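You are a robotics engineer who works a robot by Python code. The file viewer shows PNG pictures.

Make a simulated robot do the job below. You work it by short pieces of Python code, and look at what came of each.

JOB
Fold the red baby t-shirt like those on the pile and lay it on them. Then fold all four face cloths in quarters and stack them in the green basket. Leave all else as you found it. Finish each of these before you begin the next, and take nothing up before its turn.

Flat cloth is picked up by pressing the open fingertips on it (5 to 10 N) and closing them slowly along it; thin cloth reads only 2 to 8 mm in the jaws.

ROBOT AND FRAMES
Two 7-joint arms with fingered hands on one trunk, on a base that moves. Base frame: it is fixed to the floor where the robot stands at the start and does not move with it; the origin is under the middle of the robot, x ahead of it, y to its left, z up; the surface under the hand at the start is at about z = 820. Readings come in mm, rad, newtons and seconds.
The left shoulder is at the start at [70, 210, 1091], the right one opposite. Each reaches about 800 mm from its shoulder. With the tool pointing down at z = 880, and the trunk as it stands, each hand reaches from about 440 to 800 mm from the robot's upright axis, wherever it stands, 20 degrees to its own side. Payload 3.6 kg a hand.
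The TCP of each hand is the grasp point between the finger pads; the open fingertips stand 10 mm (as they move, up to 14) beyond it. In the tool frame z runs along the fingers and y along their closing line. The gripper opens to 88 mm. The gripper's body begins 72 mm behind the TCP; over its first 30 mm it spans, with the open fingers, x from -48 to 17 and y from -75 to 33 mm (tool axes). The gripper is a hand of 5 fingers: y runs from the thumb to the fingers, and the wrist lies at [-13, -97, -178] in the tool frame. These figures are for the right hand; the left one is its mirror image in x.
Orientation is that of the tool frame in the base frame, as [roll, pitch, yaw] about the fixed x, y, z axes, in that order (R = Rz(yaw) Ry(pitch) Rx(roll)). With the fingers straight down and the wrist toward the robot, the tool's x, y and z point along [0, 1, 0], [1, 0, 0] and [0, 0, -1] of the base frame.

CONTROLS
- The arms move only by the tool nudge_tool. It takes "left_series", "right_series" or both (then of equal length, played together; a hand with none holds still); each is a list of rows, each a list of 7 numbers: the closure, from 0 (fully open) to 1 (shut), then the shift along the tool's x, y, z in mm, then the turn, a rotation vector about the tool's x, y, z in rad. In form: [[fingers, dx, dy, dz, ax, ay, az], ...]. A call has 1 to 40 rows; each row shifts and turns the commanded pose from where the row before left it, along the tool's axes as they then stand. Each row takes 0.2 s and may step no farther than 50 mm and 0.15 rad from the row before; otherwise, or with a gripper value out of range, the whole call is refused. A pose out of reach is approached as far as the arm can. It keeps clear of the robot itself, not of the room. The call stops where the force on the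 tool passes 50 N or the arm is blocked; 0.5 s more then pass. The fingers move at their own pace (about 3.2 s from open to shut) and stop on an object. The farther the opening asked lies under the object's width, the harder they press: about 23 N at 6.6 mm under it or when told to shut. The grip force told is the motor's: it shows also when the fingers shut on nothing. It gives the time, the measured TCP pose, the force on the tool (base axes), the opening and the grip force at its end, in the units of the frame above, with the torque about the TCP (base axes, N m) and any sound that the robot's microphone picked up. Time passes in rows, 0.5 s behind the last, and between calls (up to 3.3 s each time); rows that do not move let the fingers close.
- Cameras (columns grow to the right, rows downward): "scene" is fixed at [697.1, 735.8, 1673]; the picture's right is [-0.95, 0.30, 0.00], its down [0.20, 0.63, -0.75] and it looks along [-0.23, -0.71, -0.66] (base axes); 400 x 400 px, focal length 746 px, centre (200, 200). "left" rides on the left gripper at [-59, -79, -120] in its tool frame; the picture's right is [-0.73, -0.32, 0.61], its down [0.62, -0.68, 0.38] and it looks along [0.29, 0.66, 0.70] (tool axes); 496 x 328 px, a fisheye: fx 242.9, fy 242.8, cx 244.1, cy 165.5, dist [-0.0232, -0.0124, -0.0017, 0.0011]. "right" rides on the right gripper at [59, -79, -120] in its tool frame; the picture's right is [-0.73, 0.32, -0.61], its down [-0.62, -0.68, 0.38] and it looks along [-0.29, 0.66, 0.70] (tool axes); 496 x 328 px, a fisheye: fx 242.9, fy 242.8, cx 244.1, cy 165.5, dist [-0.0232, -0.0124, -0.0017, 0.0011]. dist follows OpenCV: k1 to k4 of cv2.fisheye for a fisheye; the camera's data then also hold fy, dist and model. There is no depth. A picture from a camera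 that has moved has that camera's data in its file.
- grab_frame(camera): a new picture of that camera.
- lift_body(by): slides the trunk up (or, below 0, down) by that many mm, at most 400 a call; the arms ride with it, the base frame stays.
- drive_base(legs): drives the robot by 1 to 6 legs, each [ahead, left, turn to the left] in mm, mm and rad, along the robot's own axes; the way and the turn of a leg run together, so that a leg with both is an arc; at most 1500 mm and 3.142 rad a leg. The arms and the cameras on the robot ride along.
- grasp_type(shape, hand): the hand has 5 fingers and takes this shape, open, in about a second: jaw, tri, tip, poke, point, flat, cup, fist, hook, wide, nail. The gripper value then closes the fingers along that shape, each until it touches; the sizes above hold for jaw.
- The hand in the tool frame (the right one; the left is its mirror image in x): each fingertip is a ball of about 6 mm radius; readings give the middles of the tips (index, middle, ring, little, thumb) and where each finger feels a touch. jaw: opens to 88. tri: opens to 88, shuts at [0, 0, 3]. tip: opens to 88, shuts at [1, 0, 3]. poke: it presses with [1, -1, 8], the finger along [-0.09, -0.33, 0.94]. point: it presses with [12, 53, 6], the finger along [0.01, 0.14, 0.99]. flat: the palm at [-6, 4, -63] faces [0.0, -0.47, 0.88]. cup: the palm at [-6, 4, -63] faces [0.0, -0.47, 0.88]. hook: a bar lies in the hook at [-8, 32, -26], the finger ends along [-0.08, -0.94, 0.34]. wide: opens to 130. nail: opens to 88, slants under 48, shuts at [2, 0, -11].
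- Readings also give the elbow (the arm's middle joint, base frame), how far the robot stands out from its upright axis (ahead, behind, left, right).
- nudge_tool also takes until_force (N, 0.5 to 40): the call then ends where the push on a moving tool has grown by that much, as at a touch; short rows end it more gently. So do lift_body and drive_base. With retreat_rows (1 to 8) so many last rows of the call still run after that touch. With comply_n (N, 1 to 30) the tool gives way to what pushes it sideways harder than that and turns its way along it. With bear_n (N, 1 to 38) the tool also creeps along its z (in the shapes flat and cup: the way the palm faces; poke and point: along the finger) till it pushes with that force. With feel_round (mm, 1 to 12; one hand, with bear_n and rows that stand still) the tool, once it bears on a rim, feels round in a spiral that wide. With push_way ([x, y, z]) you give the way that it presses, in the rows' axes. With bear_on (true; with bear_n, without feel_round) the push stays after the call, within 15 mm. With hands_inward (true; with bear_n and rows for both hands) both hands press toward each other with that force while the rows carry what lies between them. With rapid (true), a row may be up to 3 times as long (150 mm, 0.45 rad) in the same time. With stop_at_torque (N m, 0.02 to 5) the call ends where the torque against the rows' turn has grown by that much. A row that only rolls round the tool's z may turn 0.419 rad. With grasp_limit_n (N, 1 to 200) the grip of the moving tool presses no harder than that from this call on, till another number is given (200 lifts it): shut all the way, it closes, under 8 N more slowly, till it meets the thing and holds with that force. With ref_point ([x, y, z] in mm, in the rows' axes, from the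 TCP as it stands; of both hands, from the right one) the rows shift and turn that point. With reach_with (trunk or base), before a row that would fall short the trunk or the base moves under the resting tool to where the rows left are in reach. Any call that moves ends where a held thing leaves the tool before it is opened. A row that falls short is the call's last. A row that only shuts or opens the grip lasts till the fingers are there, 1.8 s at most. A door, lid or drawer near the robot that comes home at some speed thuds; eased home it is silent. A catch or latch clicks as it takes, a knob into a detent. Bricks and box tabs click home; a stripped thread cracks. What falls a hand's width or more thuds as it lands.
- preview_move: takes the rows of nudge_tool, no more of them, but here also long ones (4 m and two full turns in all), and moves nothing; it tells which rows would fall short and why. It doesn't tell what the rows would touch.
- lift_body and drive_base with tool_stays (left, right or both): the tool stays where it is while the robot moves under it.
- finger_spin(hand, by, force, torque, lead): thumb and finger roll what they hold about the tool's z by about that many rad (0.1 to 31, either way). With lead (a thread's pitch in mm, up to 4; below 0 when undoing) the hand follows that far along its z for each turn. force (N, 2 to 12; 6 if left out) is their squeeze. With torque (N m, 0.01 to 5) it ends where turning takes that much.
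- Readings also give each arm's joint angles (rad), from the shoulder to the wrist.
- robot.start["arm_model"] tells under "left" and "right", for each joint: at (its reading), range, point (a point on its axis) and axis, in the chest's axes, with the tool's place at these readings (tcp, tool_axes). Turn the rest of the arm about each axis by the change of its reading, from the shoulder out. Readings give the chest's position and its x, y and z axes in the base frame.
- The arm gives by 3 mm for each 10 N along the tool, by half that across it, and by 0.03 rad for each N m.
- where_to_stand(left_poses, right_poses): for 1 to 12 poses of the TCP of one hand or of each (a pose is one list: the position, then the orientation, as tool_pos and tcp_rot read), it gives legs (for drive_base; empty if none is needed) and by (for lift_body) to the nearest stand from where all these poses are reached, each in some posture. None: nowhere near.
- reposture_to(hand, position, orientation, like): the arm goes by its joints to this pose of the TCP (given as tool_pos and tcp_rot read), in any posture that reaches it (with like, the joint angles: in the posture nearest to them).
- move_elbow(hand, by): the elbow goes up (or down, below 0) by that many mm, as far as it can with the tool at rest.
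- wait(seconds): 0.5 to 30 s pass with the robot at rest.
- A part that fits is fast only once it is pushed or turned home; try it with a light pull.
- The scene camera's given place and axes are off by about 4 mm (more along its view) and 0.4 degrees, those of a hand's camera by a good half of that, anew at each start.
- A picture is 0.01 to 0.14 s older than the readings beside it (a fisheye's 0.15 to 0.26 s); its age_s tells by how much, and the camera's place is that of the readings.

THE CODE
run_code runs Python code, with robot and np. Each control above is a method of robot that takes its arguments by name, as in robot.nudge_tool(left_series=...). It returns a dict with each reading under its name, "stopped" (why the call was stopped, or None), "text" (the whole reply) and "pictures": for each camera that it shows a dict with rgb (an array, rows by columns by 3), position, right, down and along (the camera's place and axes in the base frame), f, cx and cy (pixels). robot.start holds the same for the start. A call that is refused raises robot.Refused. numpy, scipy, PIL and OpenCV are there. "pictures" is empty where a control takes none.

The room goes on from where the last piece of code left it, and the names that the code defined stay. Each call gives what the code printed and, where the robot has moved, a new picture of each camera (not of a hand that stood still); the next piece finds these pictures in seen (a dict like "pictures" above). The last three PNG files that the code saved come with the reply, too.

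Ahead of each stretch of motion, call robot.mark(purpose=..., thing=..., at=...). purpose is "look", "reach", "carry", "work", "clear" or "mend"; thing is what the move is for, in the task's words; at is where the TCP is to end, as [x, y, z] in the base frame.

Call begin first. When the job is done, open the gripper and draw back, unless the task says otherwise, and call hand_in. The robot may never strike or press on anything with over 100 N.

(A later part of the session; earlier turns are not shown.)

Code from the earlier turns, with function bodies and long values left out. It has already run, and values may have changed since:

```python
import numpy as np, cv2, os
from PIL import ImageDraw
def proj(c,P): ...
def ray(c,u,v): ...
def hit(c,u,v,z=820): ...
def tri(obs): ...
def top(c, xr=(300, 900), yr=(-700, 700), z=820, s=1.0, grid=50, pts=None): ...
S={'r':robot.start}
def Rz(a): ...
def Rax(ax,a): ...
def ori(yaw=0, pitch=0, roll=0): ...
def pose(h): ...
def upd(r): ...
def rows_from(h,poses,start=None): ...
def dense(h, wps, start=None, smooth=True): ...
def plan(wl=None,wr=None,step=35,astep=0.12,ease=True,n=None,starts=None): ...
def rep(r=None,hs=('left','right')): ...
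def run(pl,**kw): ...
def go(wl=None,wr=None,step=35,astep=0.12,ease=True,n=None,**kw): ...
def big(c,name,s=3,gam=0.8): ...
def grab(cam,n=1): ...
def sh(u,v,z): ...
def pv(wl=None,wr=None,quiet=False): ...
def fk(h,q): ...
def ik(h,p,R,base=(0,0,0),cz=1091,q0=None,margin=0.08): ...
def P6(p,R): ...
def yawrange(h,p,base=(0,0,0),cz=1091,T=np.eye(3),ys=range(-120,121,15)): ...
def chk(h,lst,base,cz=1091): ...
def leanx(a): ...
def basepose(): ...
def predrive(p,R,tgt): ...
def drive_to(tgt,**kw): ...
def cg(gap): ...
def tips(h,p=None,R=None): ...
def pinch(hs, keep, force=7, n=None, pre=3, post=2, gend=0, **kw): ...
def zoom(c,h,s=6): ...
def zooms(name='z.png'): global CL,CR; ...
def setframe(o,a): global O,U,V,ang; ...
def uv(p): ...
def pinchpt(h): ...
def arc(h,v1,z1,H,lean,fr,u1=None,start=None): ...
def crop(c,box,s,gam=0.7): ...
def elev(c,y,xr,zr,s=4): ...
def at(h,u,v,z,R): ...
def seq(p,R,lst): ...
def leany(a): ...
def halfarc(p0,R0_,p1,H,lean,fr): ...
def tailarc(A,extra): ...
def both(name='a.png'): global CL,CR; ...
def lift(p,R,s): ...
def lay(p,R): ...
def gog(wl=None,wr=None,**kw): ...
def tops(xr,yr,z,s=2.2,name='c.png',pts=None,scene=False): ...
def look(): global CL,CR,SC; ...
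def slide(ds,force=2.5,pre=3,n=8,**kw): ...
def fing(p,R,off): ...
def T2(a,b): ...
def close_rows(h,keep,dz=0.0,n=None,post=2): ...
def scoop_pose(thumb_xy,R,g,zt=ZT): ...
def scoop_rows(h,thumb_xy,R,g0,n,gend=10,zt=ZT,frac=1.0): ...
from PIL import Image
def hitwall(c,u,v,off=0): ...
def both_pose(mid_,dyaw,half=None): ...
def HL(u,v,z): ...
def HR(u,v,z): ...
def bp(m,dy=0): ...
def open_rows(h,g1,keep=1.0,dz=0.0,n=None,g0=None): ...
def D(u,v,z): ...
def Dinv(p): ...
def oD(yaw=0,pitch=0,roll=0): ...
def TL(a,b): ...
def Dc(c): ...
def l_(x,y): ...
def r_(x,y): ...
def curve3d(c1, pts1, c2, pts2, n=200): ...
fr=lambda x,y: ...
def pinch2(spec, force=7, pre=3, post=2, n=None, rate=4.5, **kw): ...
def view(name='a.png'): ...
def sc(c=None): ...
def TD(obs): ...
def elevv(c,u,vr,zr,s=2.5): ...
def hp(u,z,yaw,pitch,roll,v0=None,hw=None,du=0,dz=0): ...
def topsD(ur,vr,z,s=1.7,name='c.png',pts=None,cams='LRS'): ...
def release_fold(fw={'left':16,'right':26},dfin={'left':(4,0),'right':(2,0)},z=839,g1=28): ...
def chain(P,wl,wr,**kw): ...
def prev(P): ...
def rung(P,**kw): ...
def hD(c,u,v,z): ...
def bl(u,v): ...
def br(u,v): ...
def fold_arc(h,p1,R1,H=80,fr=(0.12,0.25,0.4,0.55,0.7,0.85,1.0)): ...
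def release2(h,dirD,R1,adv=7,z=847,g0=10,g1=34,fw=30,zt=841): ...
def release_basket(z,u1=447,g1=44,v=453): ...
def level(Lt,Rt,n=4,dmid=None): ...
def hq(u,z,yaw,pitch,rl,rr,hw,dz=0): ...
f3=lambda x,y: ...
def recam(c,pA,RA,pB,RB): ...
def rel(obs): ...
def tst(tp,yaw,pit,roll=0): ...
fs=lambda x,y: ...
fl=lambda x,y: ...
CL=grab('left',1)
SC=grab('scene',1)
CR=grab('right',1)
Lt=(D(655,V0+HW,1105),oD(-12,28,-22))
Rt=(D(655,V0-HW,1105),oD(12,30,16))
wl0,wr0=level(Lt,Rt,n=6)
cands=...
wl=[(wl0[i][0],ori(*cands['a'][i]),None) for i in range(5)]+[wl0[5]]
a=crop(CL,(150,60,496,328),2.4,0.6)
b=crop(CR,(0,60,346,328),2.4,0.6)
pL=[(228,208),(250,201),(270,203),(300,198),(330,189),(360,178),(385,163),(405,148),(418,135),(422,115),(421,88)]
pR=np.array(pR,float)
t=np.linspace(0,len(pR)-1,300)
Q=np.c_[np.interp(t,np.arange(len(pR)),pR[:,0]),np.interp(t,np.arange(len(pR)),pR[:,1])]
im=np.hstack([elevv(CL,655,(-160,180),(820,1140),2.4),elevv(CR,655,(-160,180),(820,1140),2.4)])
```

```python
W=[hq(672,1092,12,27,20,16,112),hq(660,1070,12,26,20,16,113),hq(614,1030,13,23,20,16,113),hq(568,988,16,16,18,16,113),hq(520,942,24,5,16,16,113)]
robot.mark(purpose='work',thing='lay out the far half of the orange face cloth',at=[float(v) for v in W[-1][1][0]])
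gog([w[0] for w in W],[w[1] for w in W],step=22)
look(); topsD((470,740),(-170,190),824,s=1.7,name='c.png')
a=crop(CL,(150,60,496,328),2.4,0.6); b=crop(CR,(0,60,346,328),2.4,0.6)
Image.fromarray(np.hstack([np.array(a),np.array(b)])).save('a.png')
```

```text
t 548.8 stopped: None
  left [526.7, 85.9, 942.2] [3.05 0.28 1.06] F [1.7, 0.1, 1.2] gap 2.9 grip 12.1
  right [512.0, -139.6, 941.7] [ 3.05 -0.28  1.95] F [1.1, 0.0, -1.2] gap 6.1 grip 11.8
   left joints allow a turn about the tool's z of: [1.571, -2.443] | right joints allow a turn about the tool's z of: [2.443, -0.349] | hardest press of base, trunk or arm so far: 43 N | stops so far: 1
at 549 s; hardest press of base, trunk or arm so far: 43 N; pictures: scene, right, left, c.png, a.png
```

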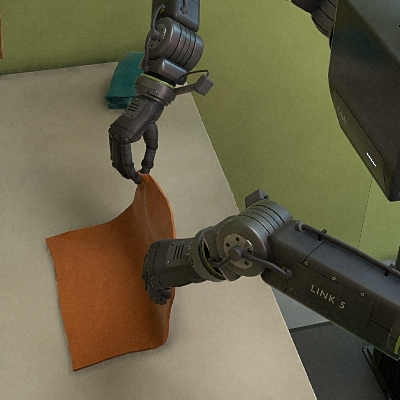

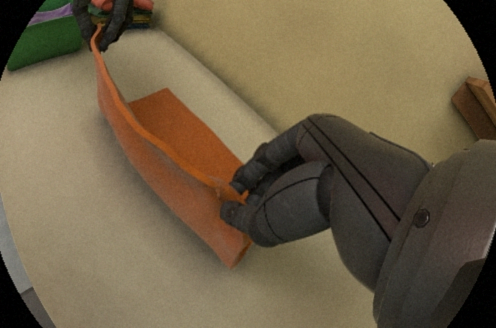

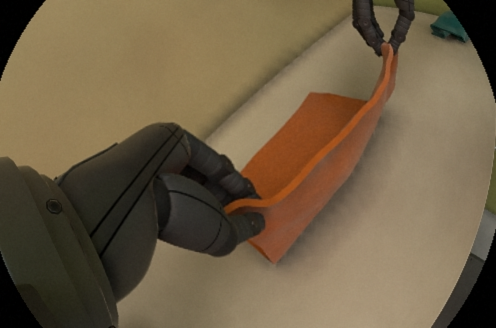

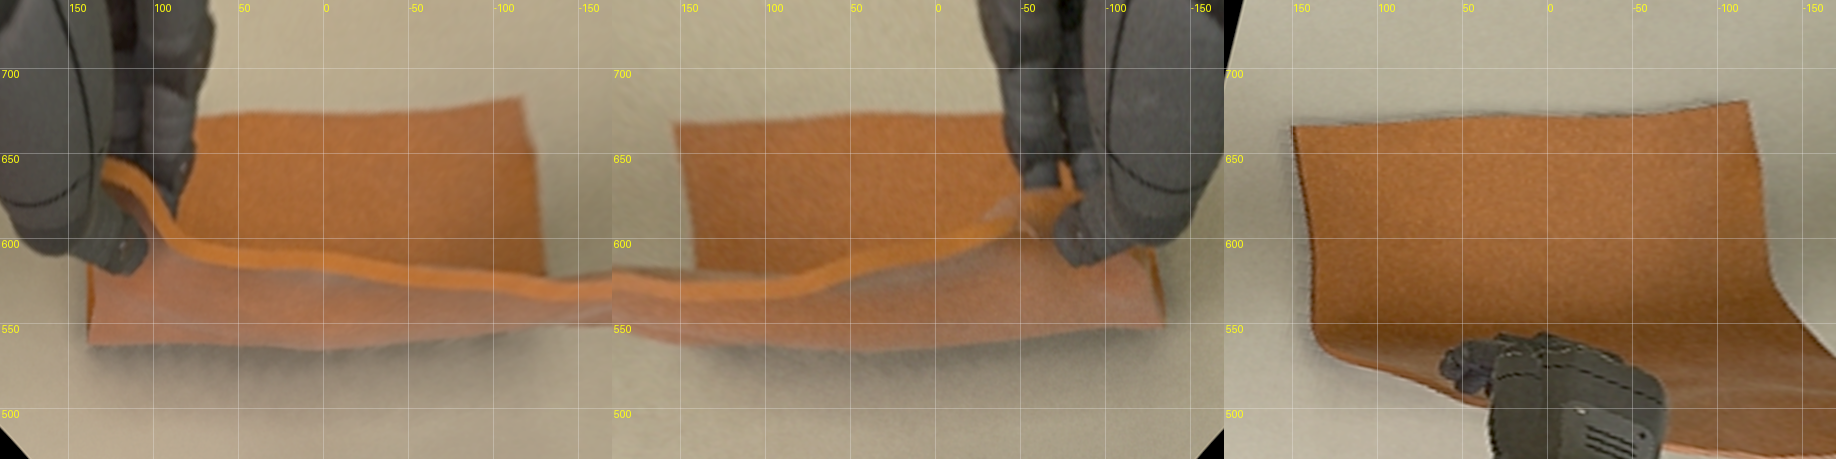

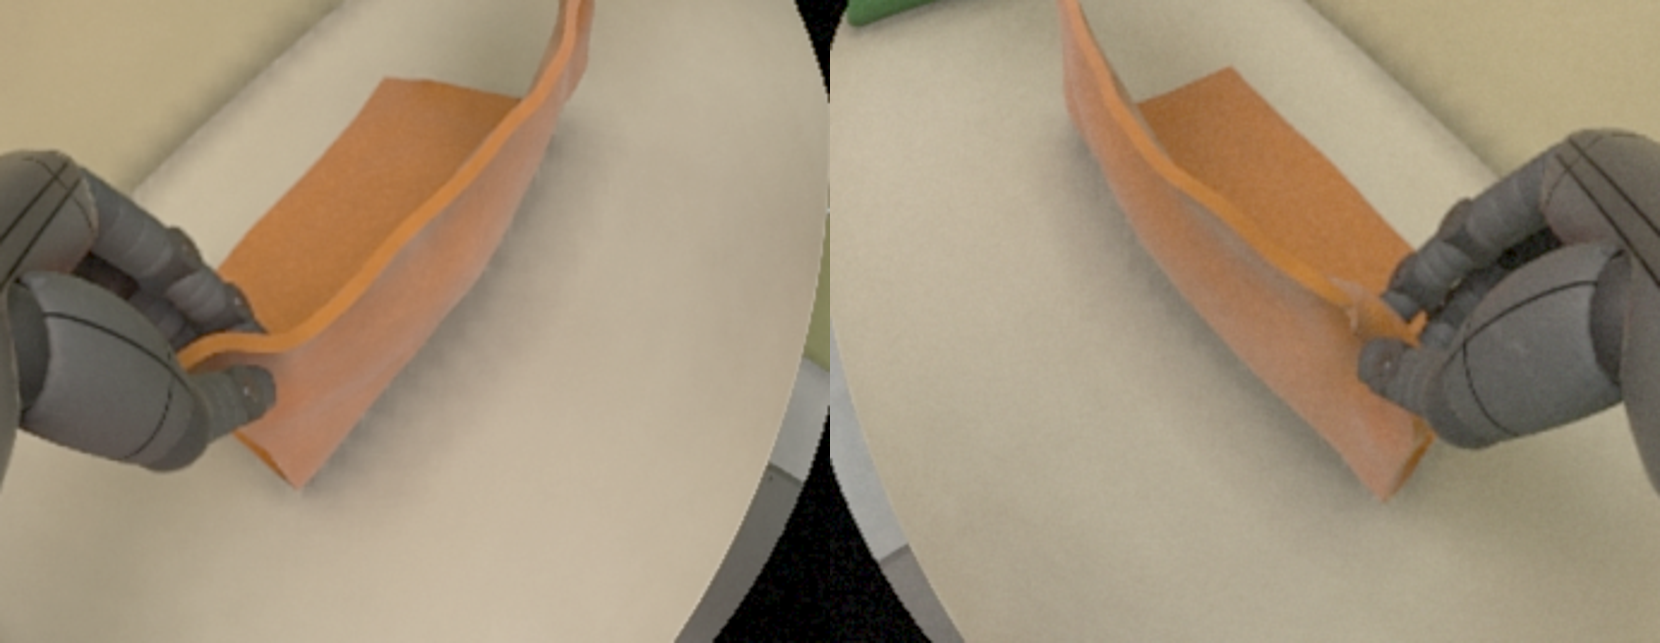

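```python
wl=[(D(556,126,936),oD(-16,5,-15),None),(D(598,131,915),oD(-9,1,-14),None),(D(626,134,884),oD(-4,-4,-13),None),(D(643,136,850),oD(-2,-8,-12),None)]
wr=[(D(564,-101,936),oD(18,5,16),None),(D(611,-98,914),oD(11,1,15),None),(D(642,-96,884),oD(7,-4,14),None),(D(661,-95,850),oD(5,-8,13),None)]
robot.mark(purpose='work',thing='first fold of the orange face cloth',at=[float(v) for v in wr[-1][0]])
gog(wl,wr,step=22)
look(); topsD((490,730),(-160,190),830,s=1.8,name='c.png')
a=crop(CL,(150,20,496,328),2.4,0.6); b=crop(CR,(0,20,346,328),2.4,0.6)
Image.fromarray(np.hstack([np.array(a),np.array(b)])).save('a.png')
```

```text
t 551.3 stopped: None
  left [651.1, 90.3, 849.6] [-3.    0.2   1.49] F [0.5, -1.0, 1.5] gap 2.9 grip 12.4
  right [652.6, -140.5, 850.7] [-3.   -0.22  1.56] F [0.6, 0.7, -0.7] gap 6.1 grip 11.8
   left joints allow a turn about the tool's z of: [1.571, -1.571] | right joints allow a turn about the tool's z of: [1.396, -1.571] | hardest press of base, trunk or arm so far: 43 N | stops so far: 1
at 551 s; hardest press of base, trunk or arm so far: 43 N; pictures: scene, right, left, c.png, a.png
```

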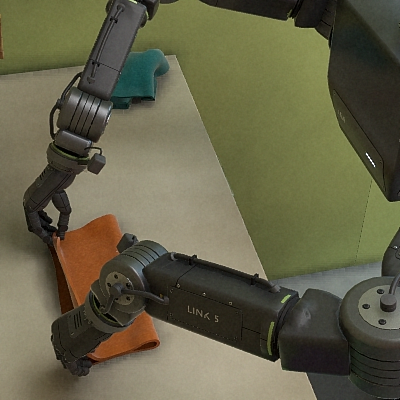

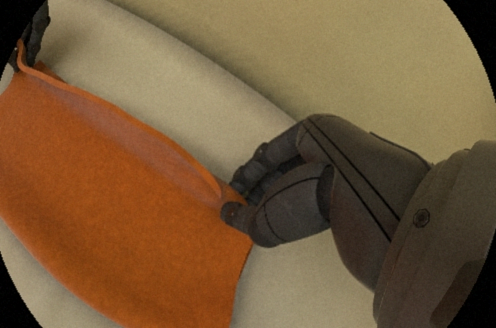

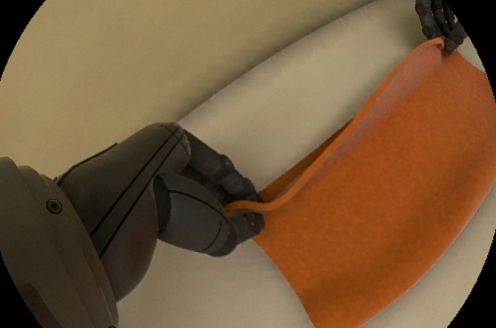

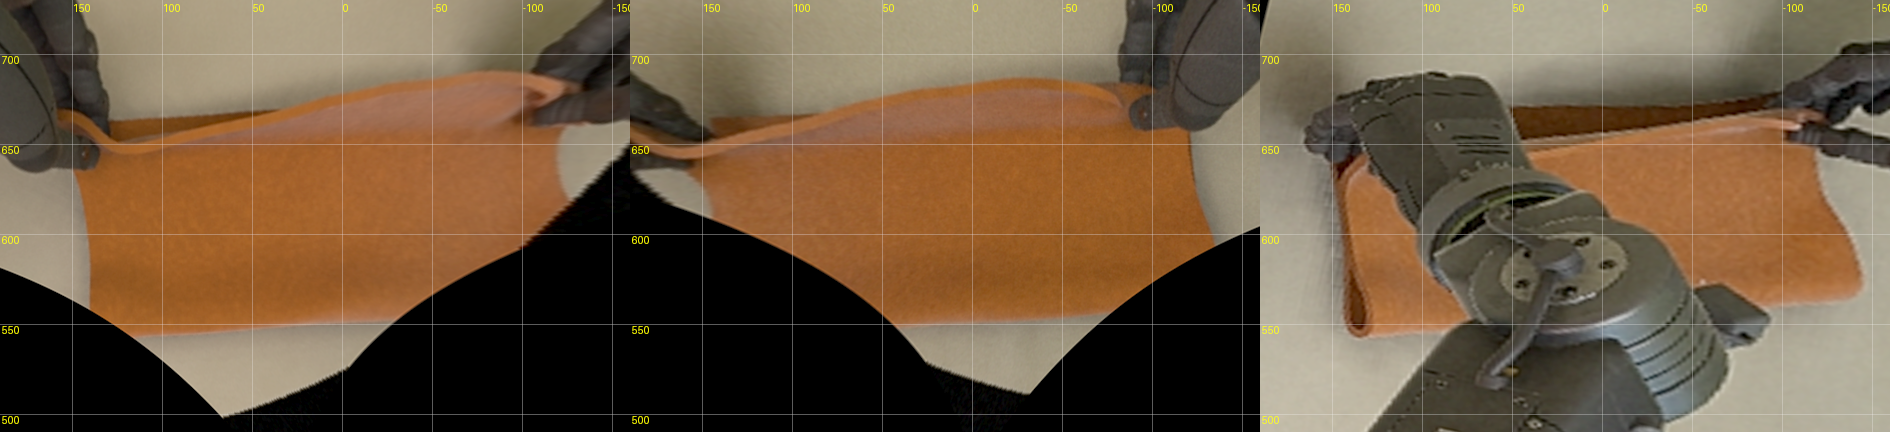

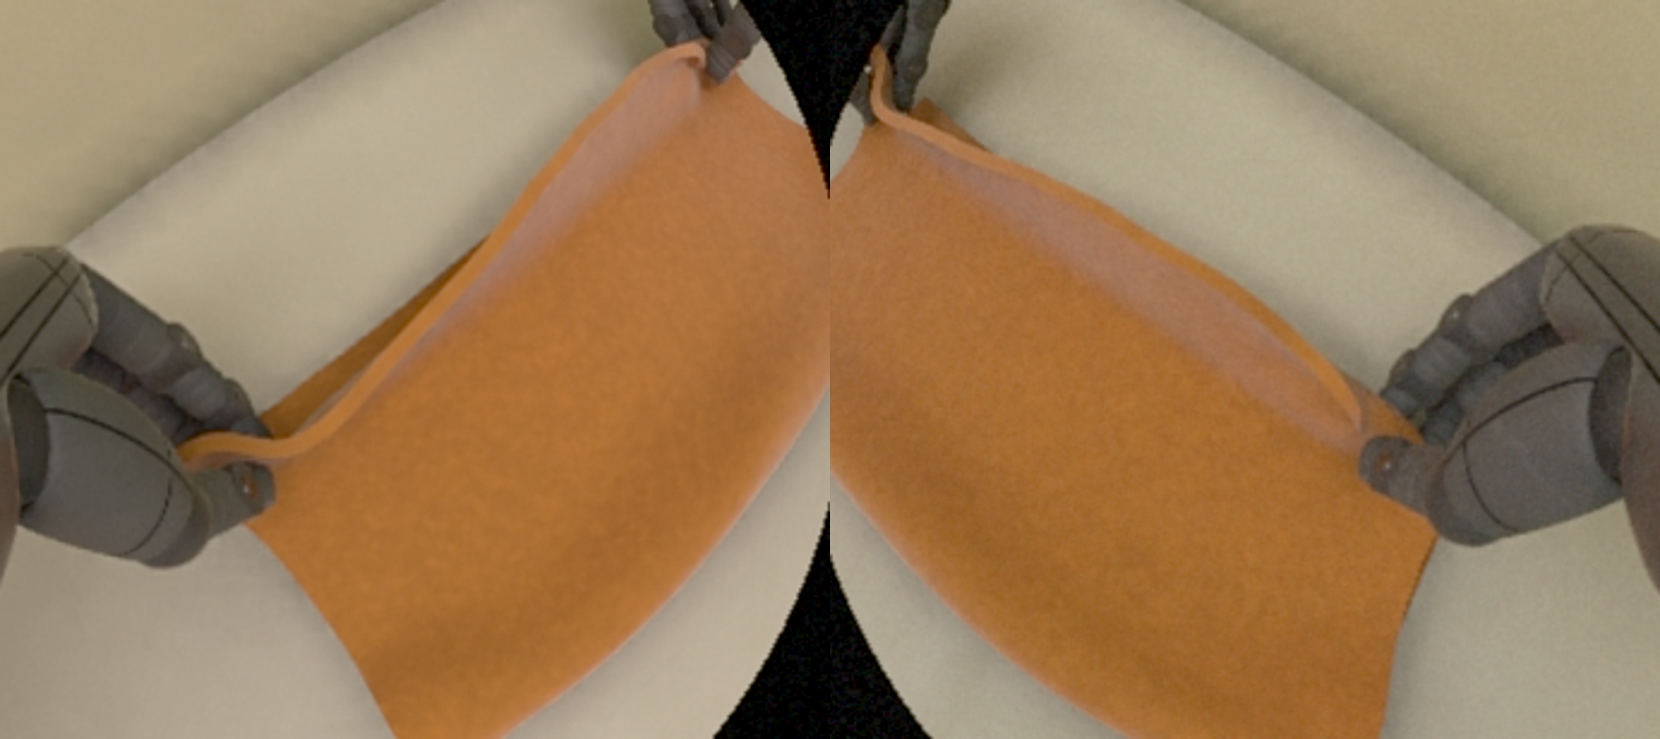

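```python
SC=grab('scene',6)
def elevu(c,v0,slope,ur,zr,s=6):
    c=Dc(c); U=ur[1]-(np.arange(int((ur[1]-ur[0])*s))+.5)/s; Zz=zr[1]-(np.arange(int((zr[1]-zr[0])*s))+.5)/s
    UU=np.repeat(U[None],len(Zz),0); P=np.stack([UU,v0+slope*(UU-600),np.repeat(Zz[:,None],len(U),1)],-1)
    q=proj(c,P).astype(np.float32); im=Image.fromarray((255*(cv2.remap(c['rgb'],q[...,0],q[...,1],cv2.INTER_CUBIC)/255.)**0.6).astype(np.uint8))
    d=ImageDraw.Draw(im,'RGBA')
    for x in range(int(np.ceil(ur[0]/20))*20,ur[1],20): d.line([(ur[1]-x)*s,0,(ur[1]-x)*s,im.height],fill=(255,255,255,70)); d.text(((ur[1]-x)*s,0),str(x),fill=(255,255,0))
    for z in range(int(np.ceil(zr[0]/20))*20,zr[1],20): d.line([0,(zr[1]-z)*s,im.width,(zr[1]-z)*s],fill=(255,255,255,70)); d.text((0,(zr[1]-z)*s),str(z),fill=(255,255,0))
    return np.array(im)
a=elevu(sc(),143,0.09,(520,700),(805,885),8); b=elevu(sc(),-124,0.1,(520,700),(805,885),8)
Image.fromarray(np.vstack([a,b])).save('a.png')
```

```text
at 551 s; hardest press of base, trunk or arm so far: 43 N; pictures: a.png
```

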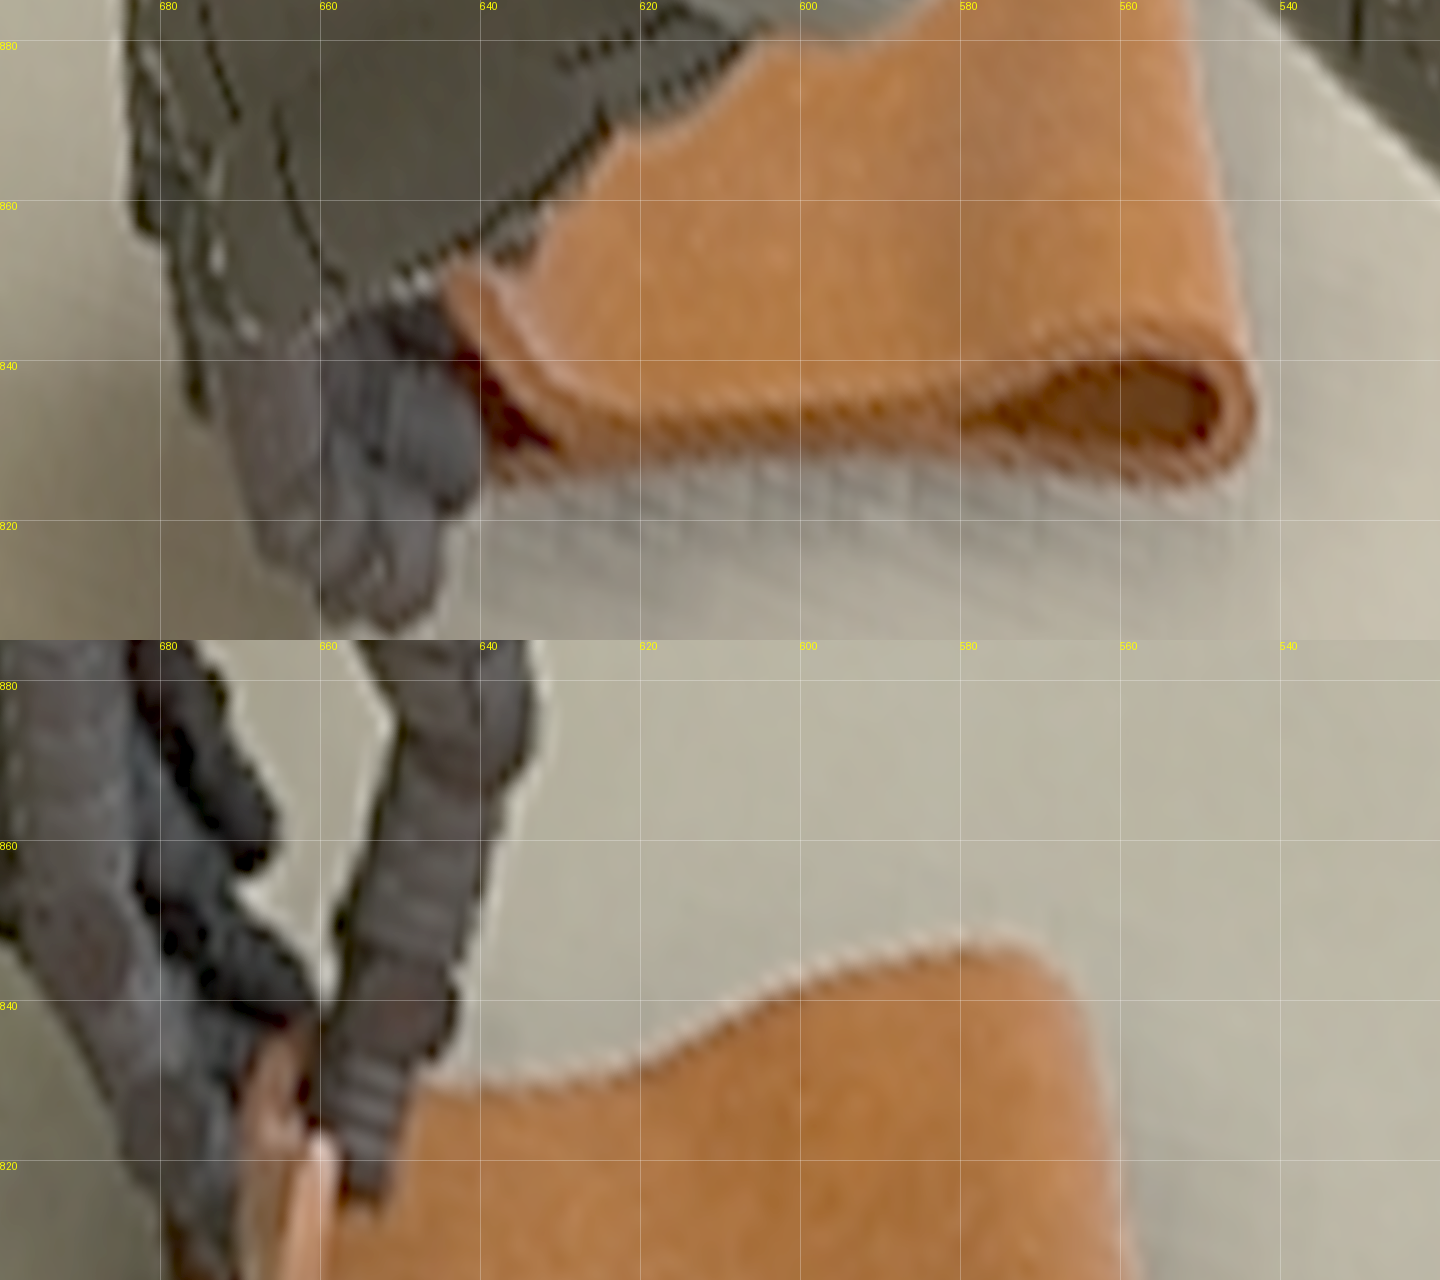

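```python
P=release_fold(fw={'left':10,'right':13},dfin={'left':(6,1),'right':(5,-1)},z=838,g1=24)
wl=[(D(645,152,885),oD(-35,0,-6),cg(34)),(D(605,134,872),oD(-86,9,0),cg(34))]
wr=[(D(660,-150,895),oD(20,0,6),cg(30)),(D(600,-225,925),oD(40,6,0),cg(30))]
P=chain(P,wl,wr,step=30)
robot.mark(purpose='clear',thing='half-folded orange face cloth, on to its left end',at=[float(v) for v in wl[-1][0]])
rung(P)
look(); topsD((500,730),(-160,190),828,s=1.8,name='c.png')
a=crop(CL,(150,20,496,328),2.4,0.6); b=crop(CR,(0,20,346,328),2.4,0.6)
Image.fromarray(np.hstack([np.array(a),np.array(b)])).save('a.png')
```

```text
t 556.9 stopped: None
  left [613.3, 90.6, 873.1] [2.98 0.   0.  ] F [0.5, 0.1, 1.5] gap 34.2 grip 0.0
  right [582.9, -266.3, 925.0] [3.04 0.   2.2 ] F [0.3, 0.0, -0.6] gap 27.5 grip 0.0
   left joints allow a turn about the tool's z of: [0.349, -3.316] | right joints allow a turn about the tool's z of: [2.443, 0.0] | hardest press of base, trunk or arm so far: 43 N | stops so far: 1
at 557 s; hardest press of base, trunk or arm so far: 43 N; pictures: scene, right, left, c.png, a.png
```

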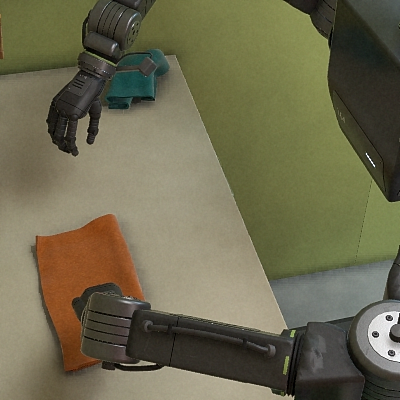

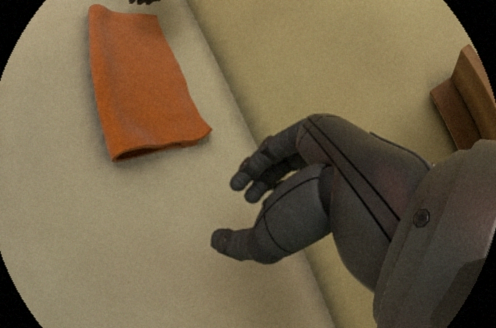

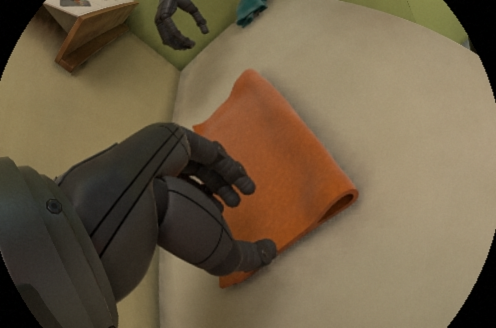

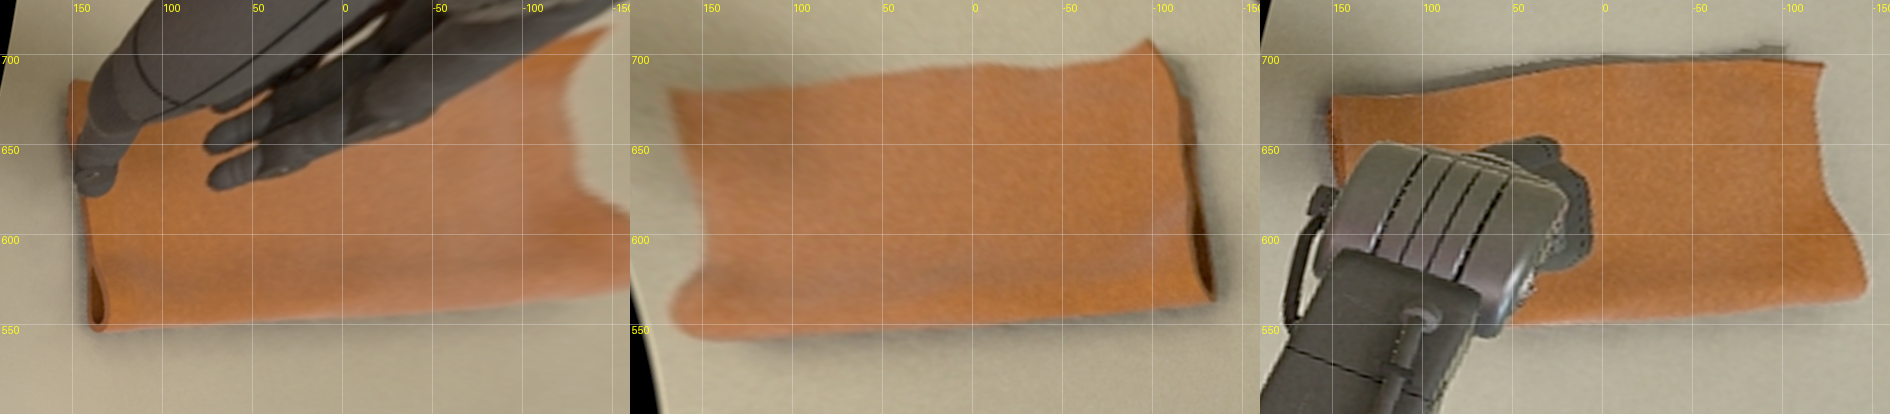

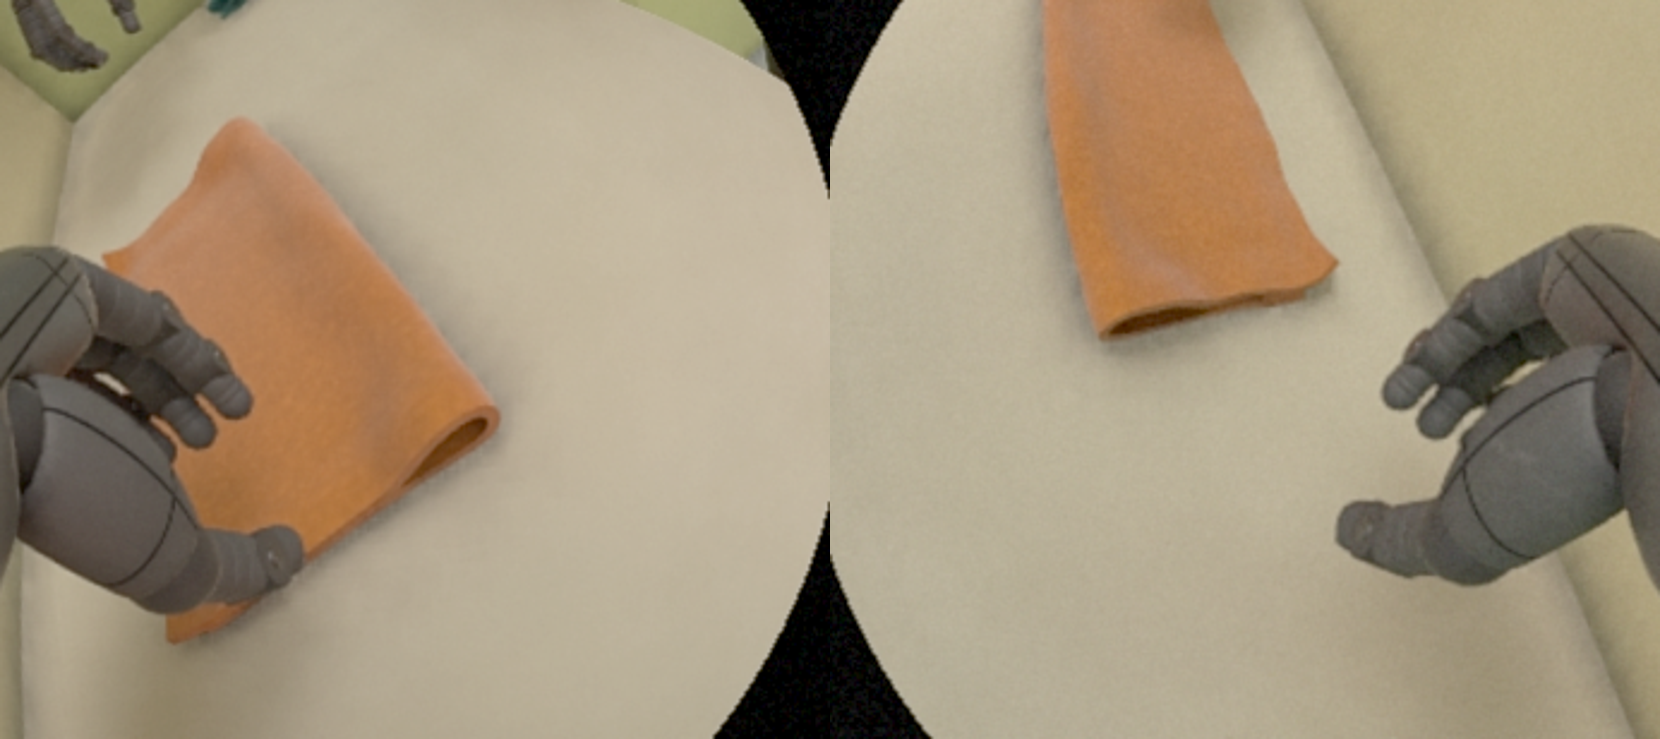

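```python
R=oD(-87,13); g=34
pt=scoop_pose(D(611,151.5,0)[:2],R,g,zt=827.5); print(Dinv(pt))
robot.mark(purpose='reach',thing='left end of the orange face cloth',at=[float(v) for v in pt])
print(pv([(pt+[0,0,14],R,cg(g)),(pt+[0,0,1],R,cg(g))]+[(D(618,20,910),oD(-87,2),None),(D(625,-95,858),oD(-85,-8),None)],None,quiet=True))
gog([(pt+[0,0,14],R,cg(g)),(pt+[0,0,1],R,cg(g))],None,step=14)
robot.mark(purpose='work',thing='pinch both layers of the orange face cloth',at=[float(v) for v in pt])
pinch2({'left':dict(keep=-0.5)},force=7,pre=2,grasp_limit_n=12)
look(); topsD((500,730),(-160,190),828,s=1.8,name='c.png')
crop(CL,(130,100,400,328),4,0.6).save('a.png')
```

```text
[612.14932949 129.56948687 834.62261438]
every row is in reach
t 558.2 stopped: None
  left [619.3, 87.2, 835.5] [ 2.92 -0.   -0.02] F [1.2, 1.0, 3.7] gap 34.3 grip 0.0
   left_touch: [-, -, -, -, [-3.6, -27.3, 10.0]] | left joints allow a turn about the tool's z of: [0.349, -0.873] | hardest press of base, trunk or arm so far: 43 N | stops so far: 1
t 561.1 stopped: None
  left [619.7, 91.7, 832.1] [ 2.92 -0.   -0.02] F [-0.4, -2.2, 8.5] gap 11.4 grip 12.0
   left_mean force: [-0.23, -2.34, 7.9] | right_mean force: [0.17, 0.07, -0.7] | left joints allow a turn about the tool's z of: [0.349, -0.873] | hardest press of base, trunk or arm so far: 43 N | stops so far: 1
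left [[-4.5, 10.9, 2.9], [8.9, 12.5, 4.1], [22.9, 7.9, 0.0], [36.3, 8.3, -11.8], [-2.0, -3.2, 0.4]]
at 561 s; hardest press of base, trunk or arm so far: 43 N; pictures: scene, left, c.png, a.png
```

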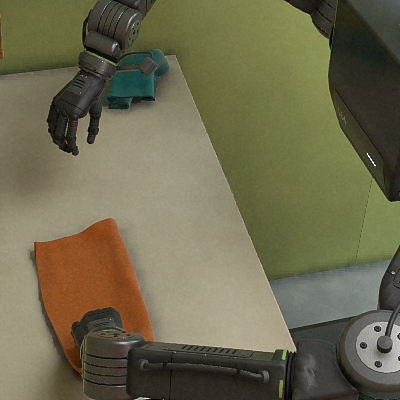

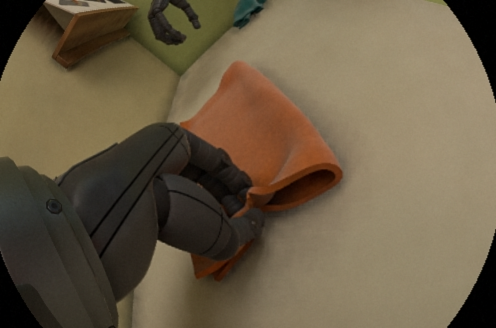

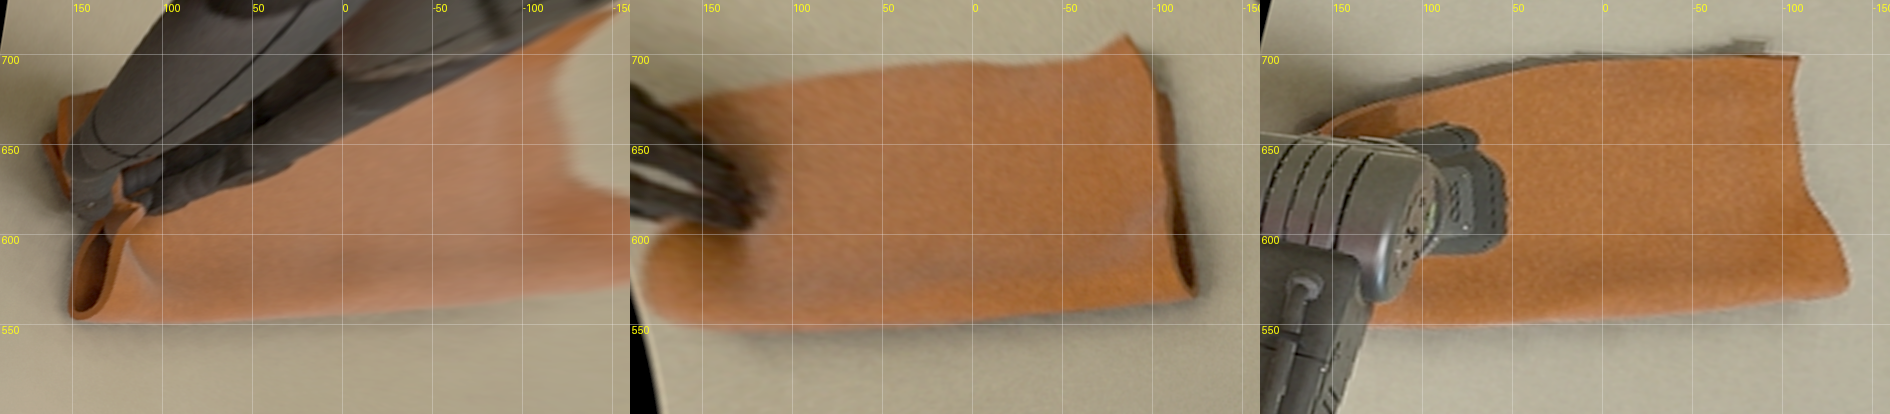

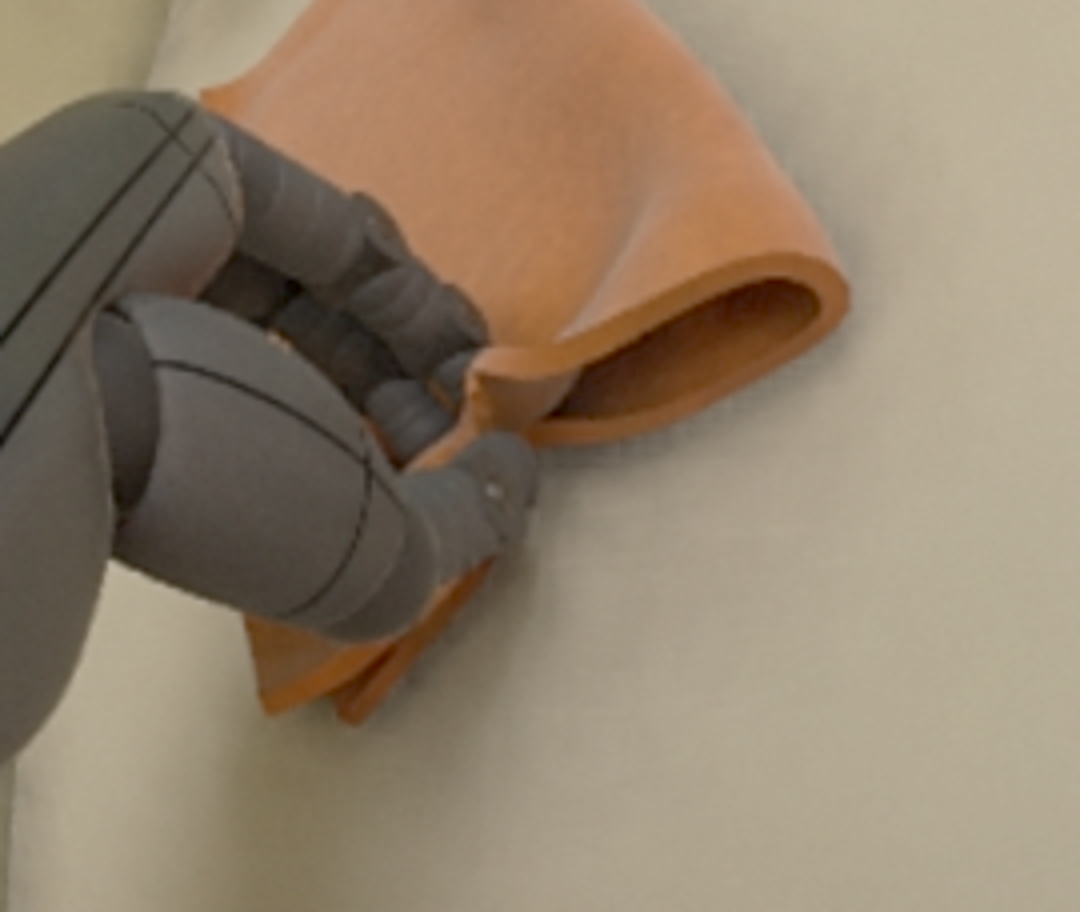

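```python
arc_=fold_arc('left',D(627,-80,860),oD(-86,-8),H=76)
robot.mark(purpose='work',thing='second fold of the orange face cloth',at=[float(v) for v in arc_[-1][0]])
gog(arc_[:1],None,step=16)
look(); crop(CL,(130,100,400,328),4,0.6).save('a.png'); crop(SC,(20,280,180,400),6,0.6).save('b.png')
```

```text
t 562.6 stopped: None
  left [619.7, 79.6, 857.8] [ 2.96 -0.   -0.02] F [-0.4, 0.0, 0.9] gap 7.1 grip 11.6
   left joints allow a turn about the tool's z of: [0.349, -3.491] | hardest press of base, trunk or arm so far: 43 N | stops so far: 1
at 563 s; hardest press of base, trunk or arm so far: 43 N; pictures: scene, left, a.png, b.png
```

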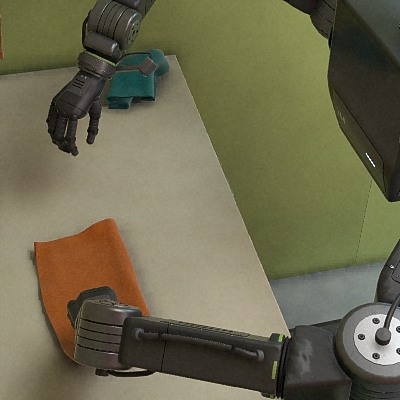

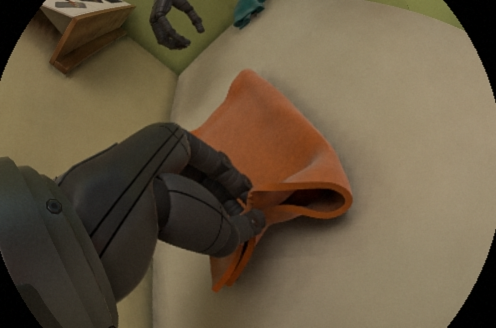

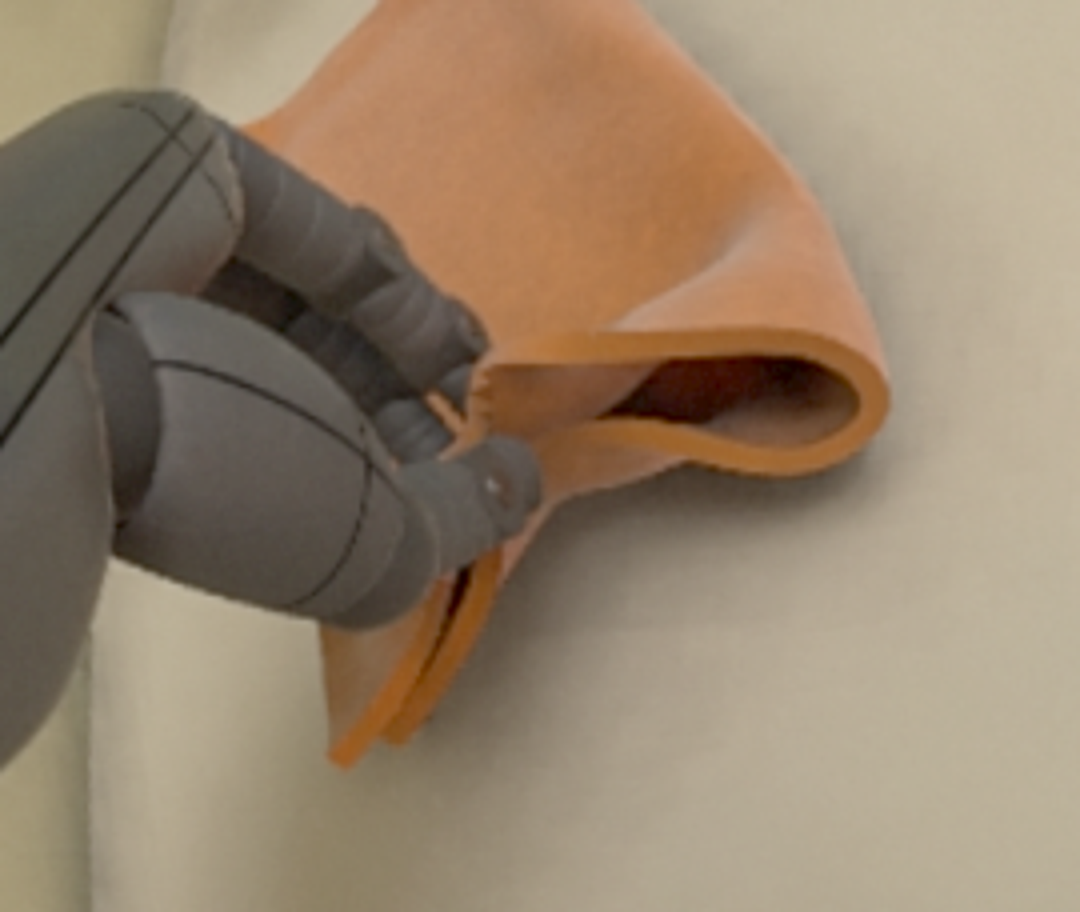

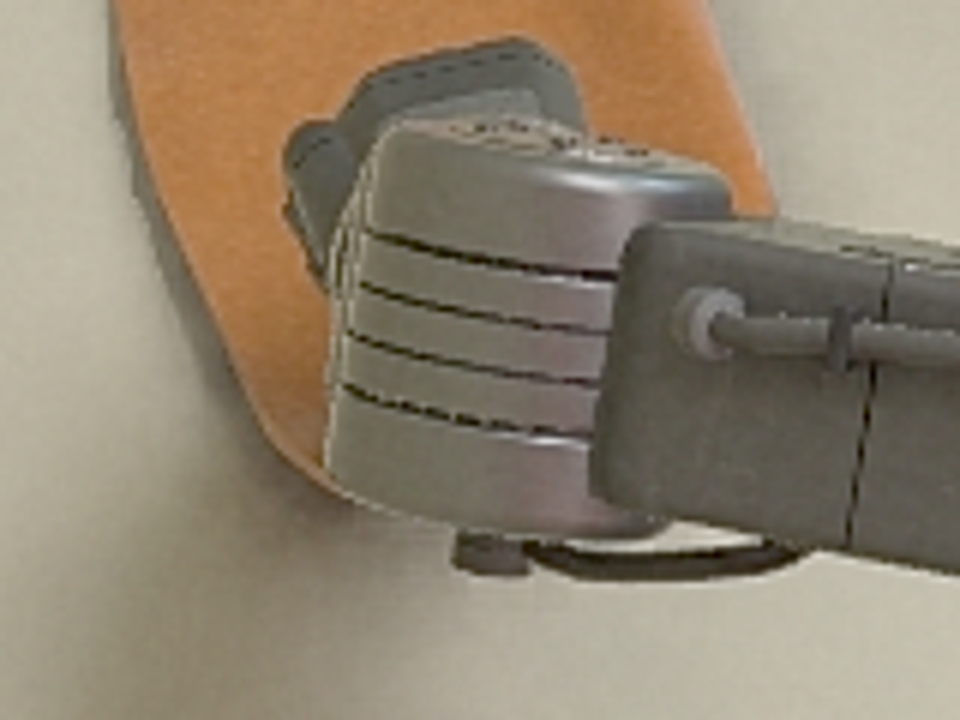

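```python
gog(arc_[1:],None,step=22)
look(); topsD((520,730),(-160,100),838,s=2.4,name='c.png')
a=crop(CL,(150,60,450,328),3,0.6); b=crop(CR,(40,0,260,196),804/196,0.6)
Image.fromarray(np.hstack([np.array(a)[:800],np.array(b)[:800]])).save('a.png')
```

```text
t 566.5 stopped: None
  left [621.3, -123.2, 860.4] [-3.  0.  0.] F [-0.3, -0.4, 0.9] gap 7.1 grip 11.8
   left joints allow a turn about the tool's z of: [0.524, -2.443] | hardest press of base, trunk or arm so far: 43 N | stops so far: 1
at 567 s; hardest press of base, trunk or arm so far: 43 N; pictures: scene, left, c.png, a.png
```

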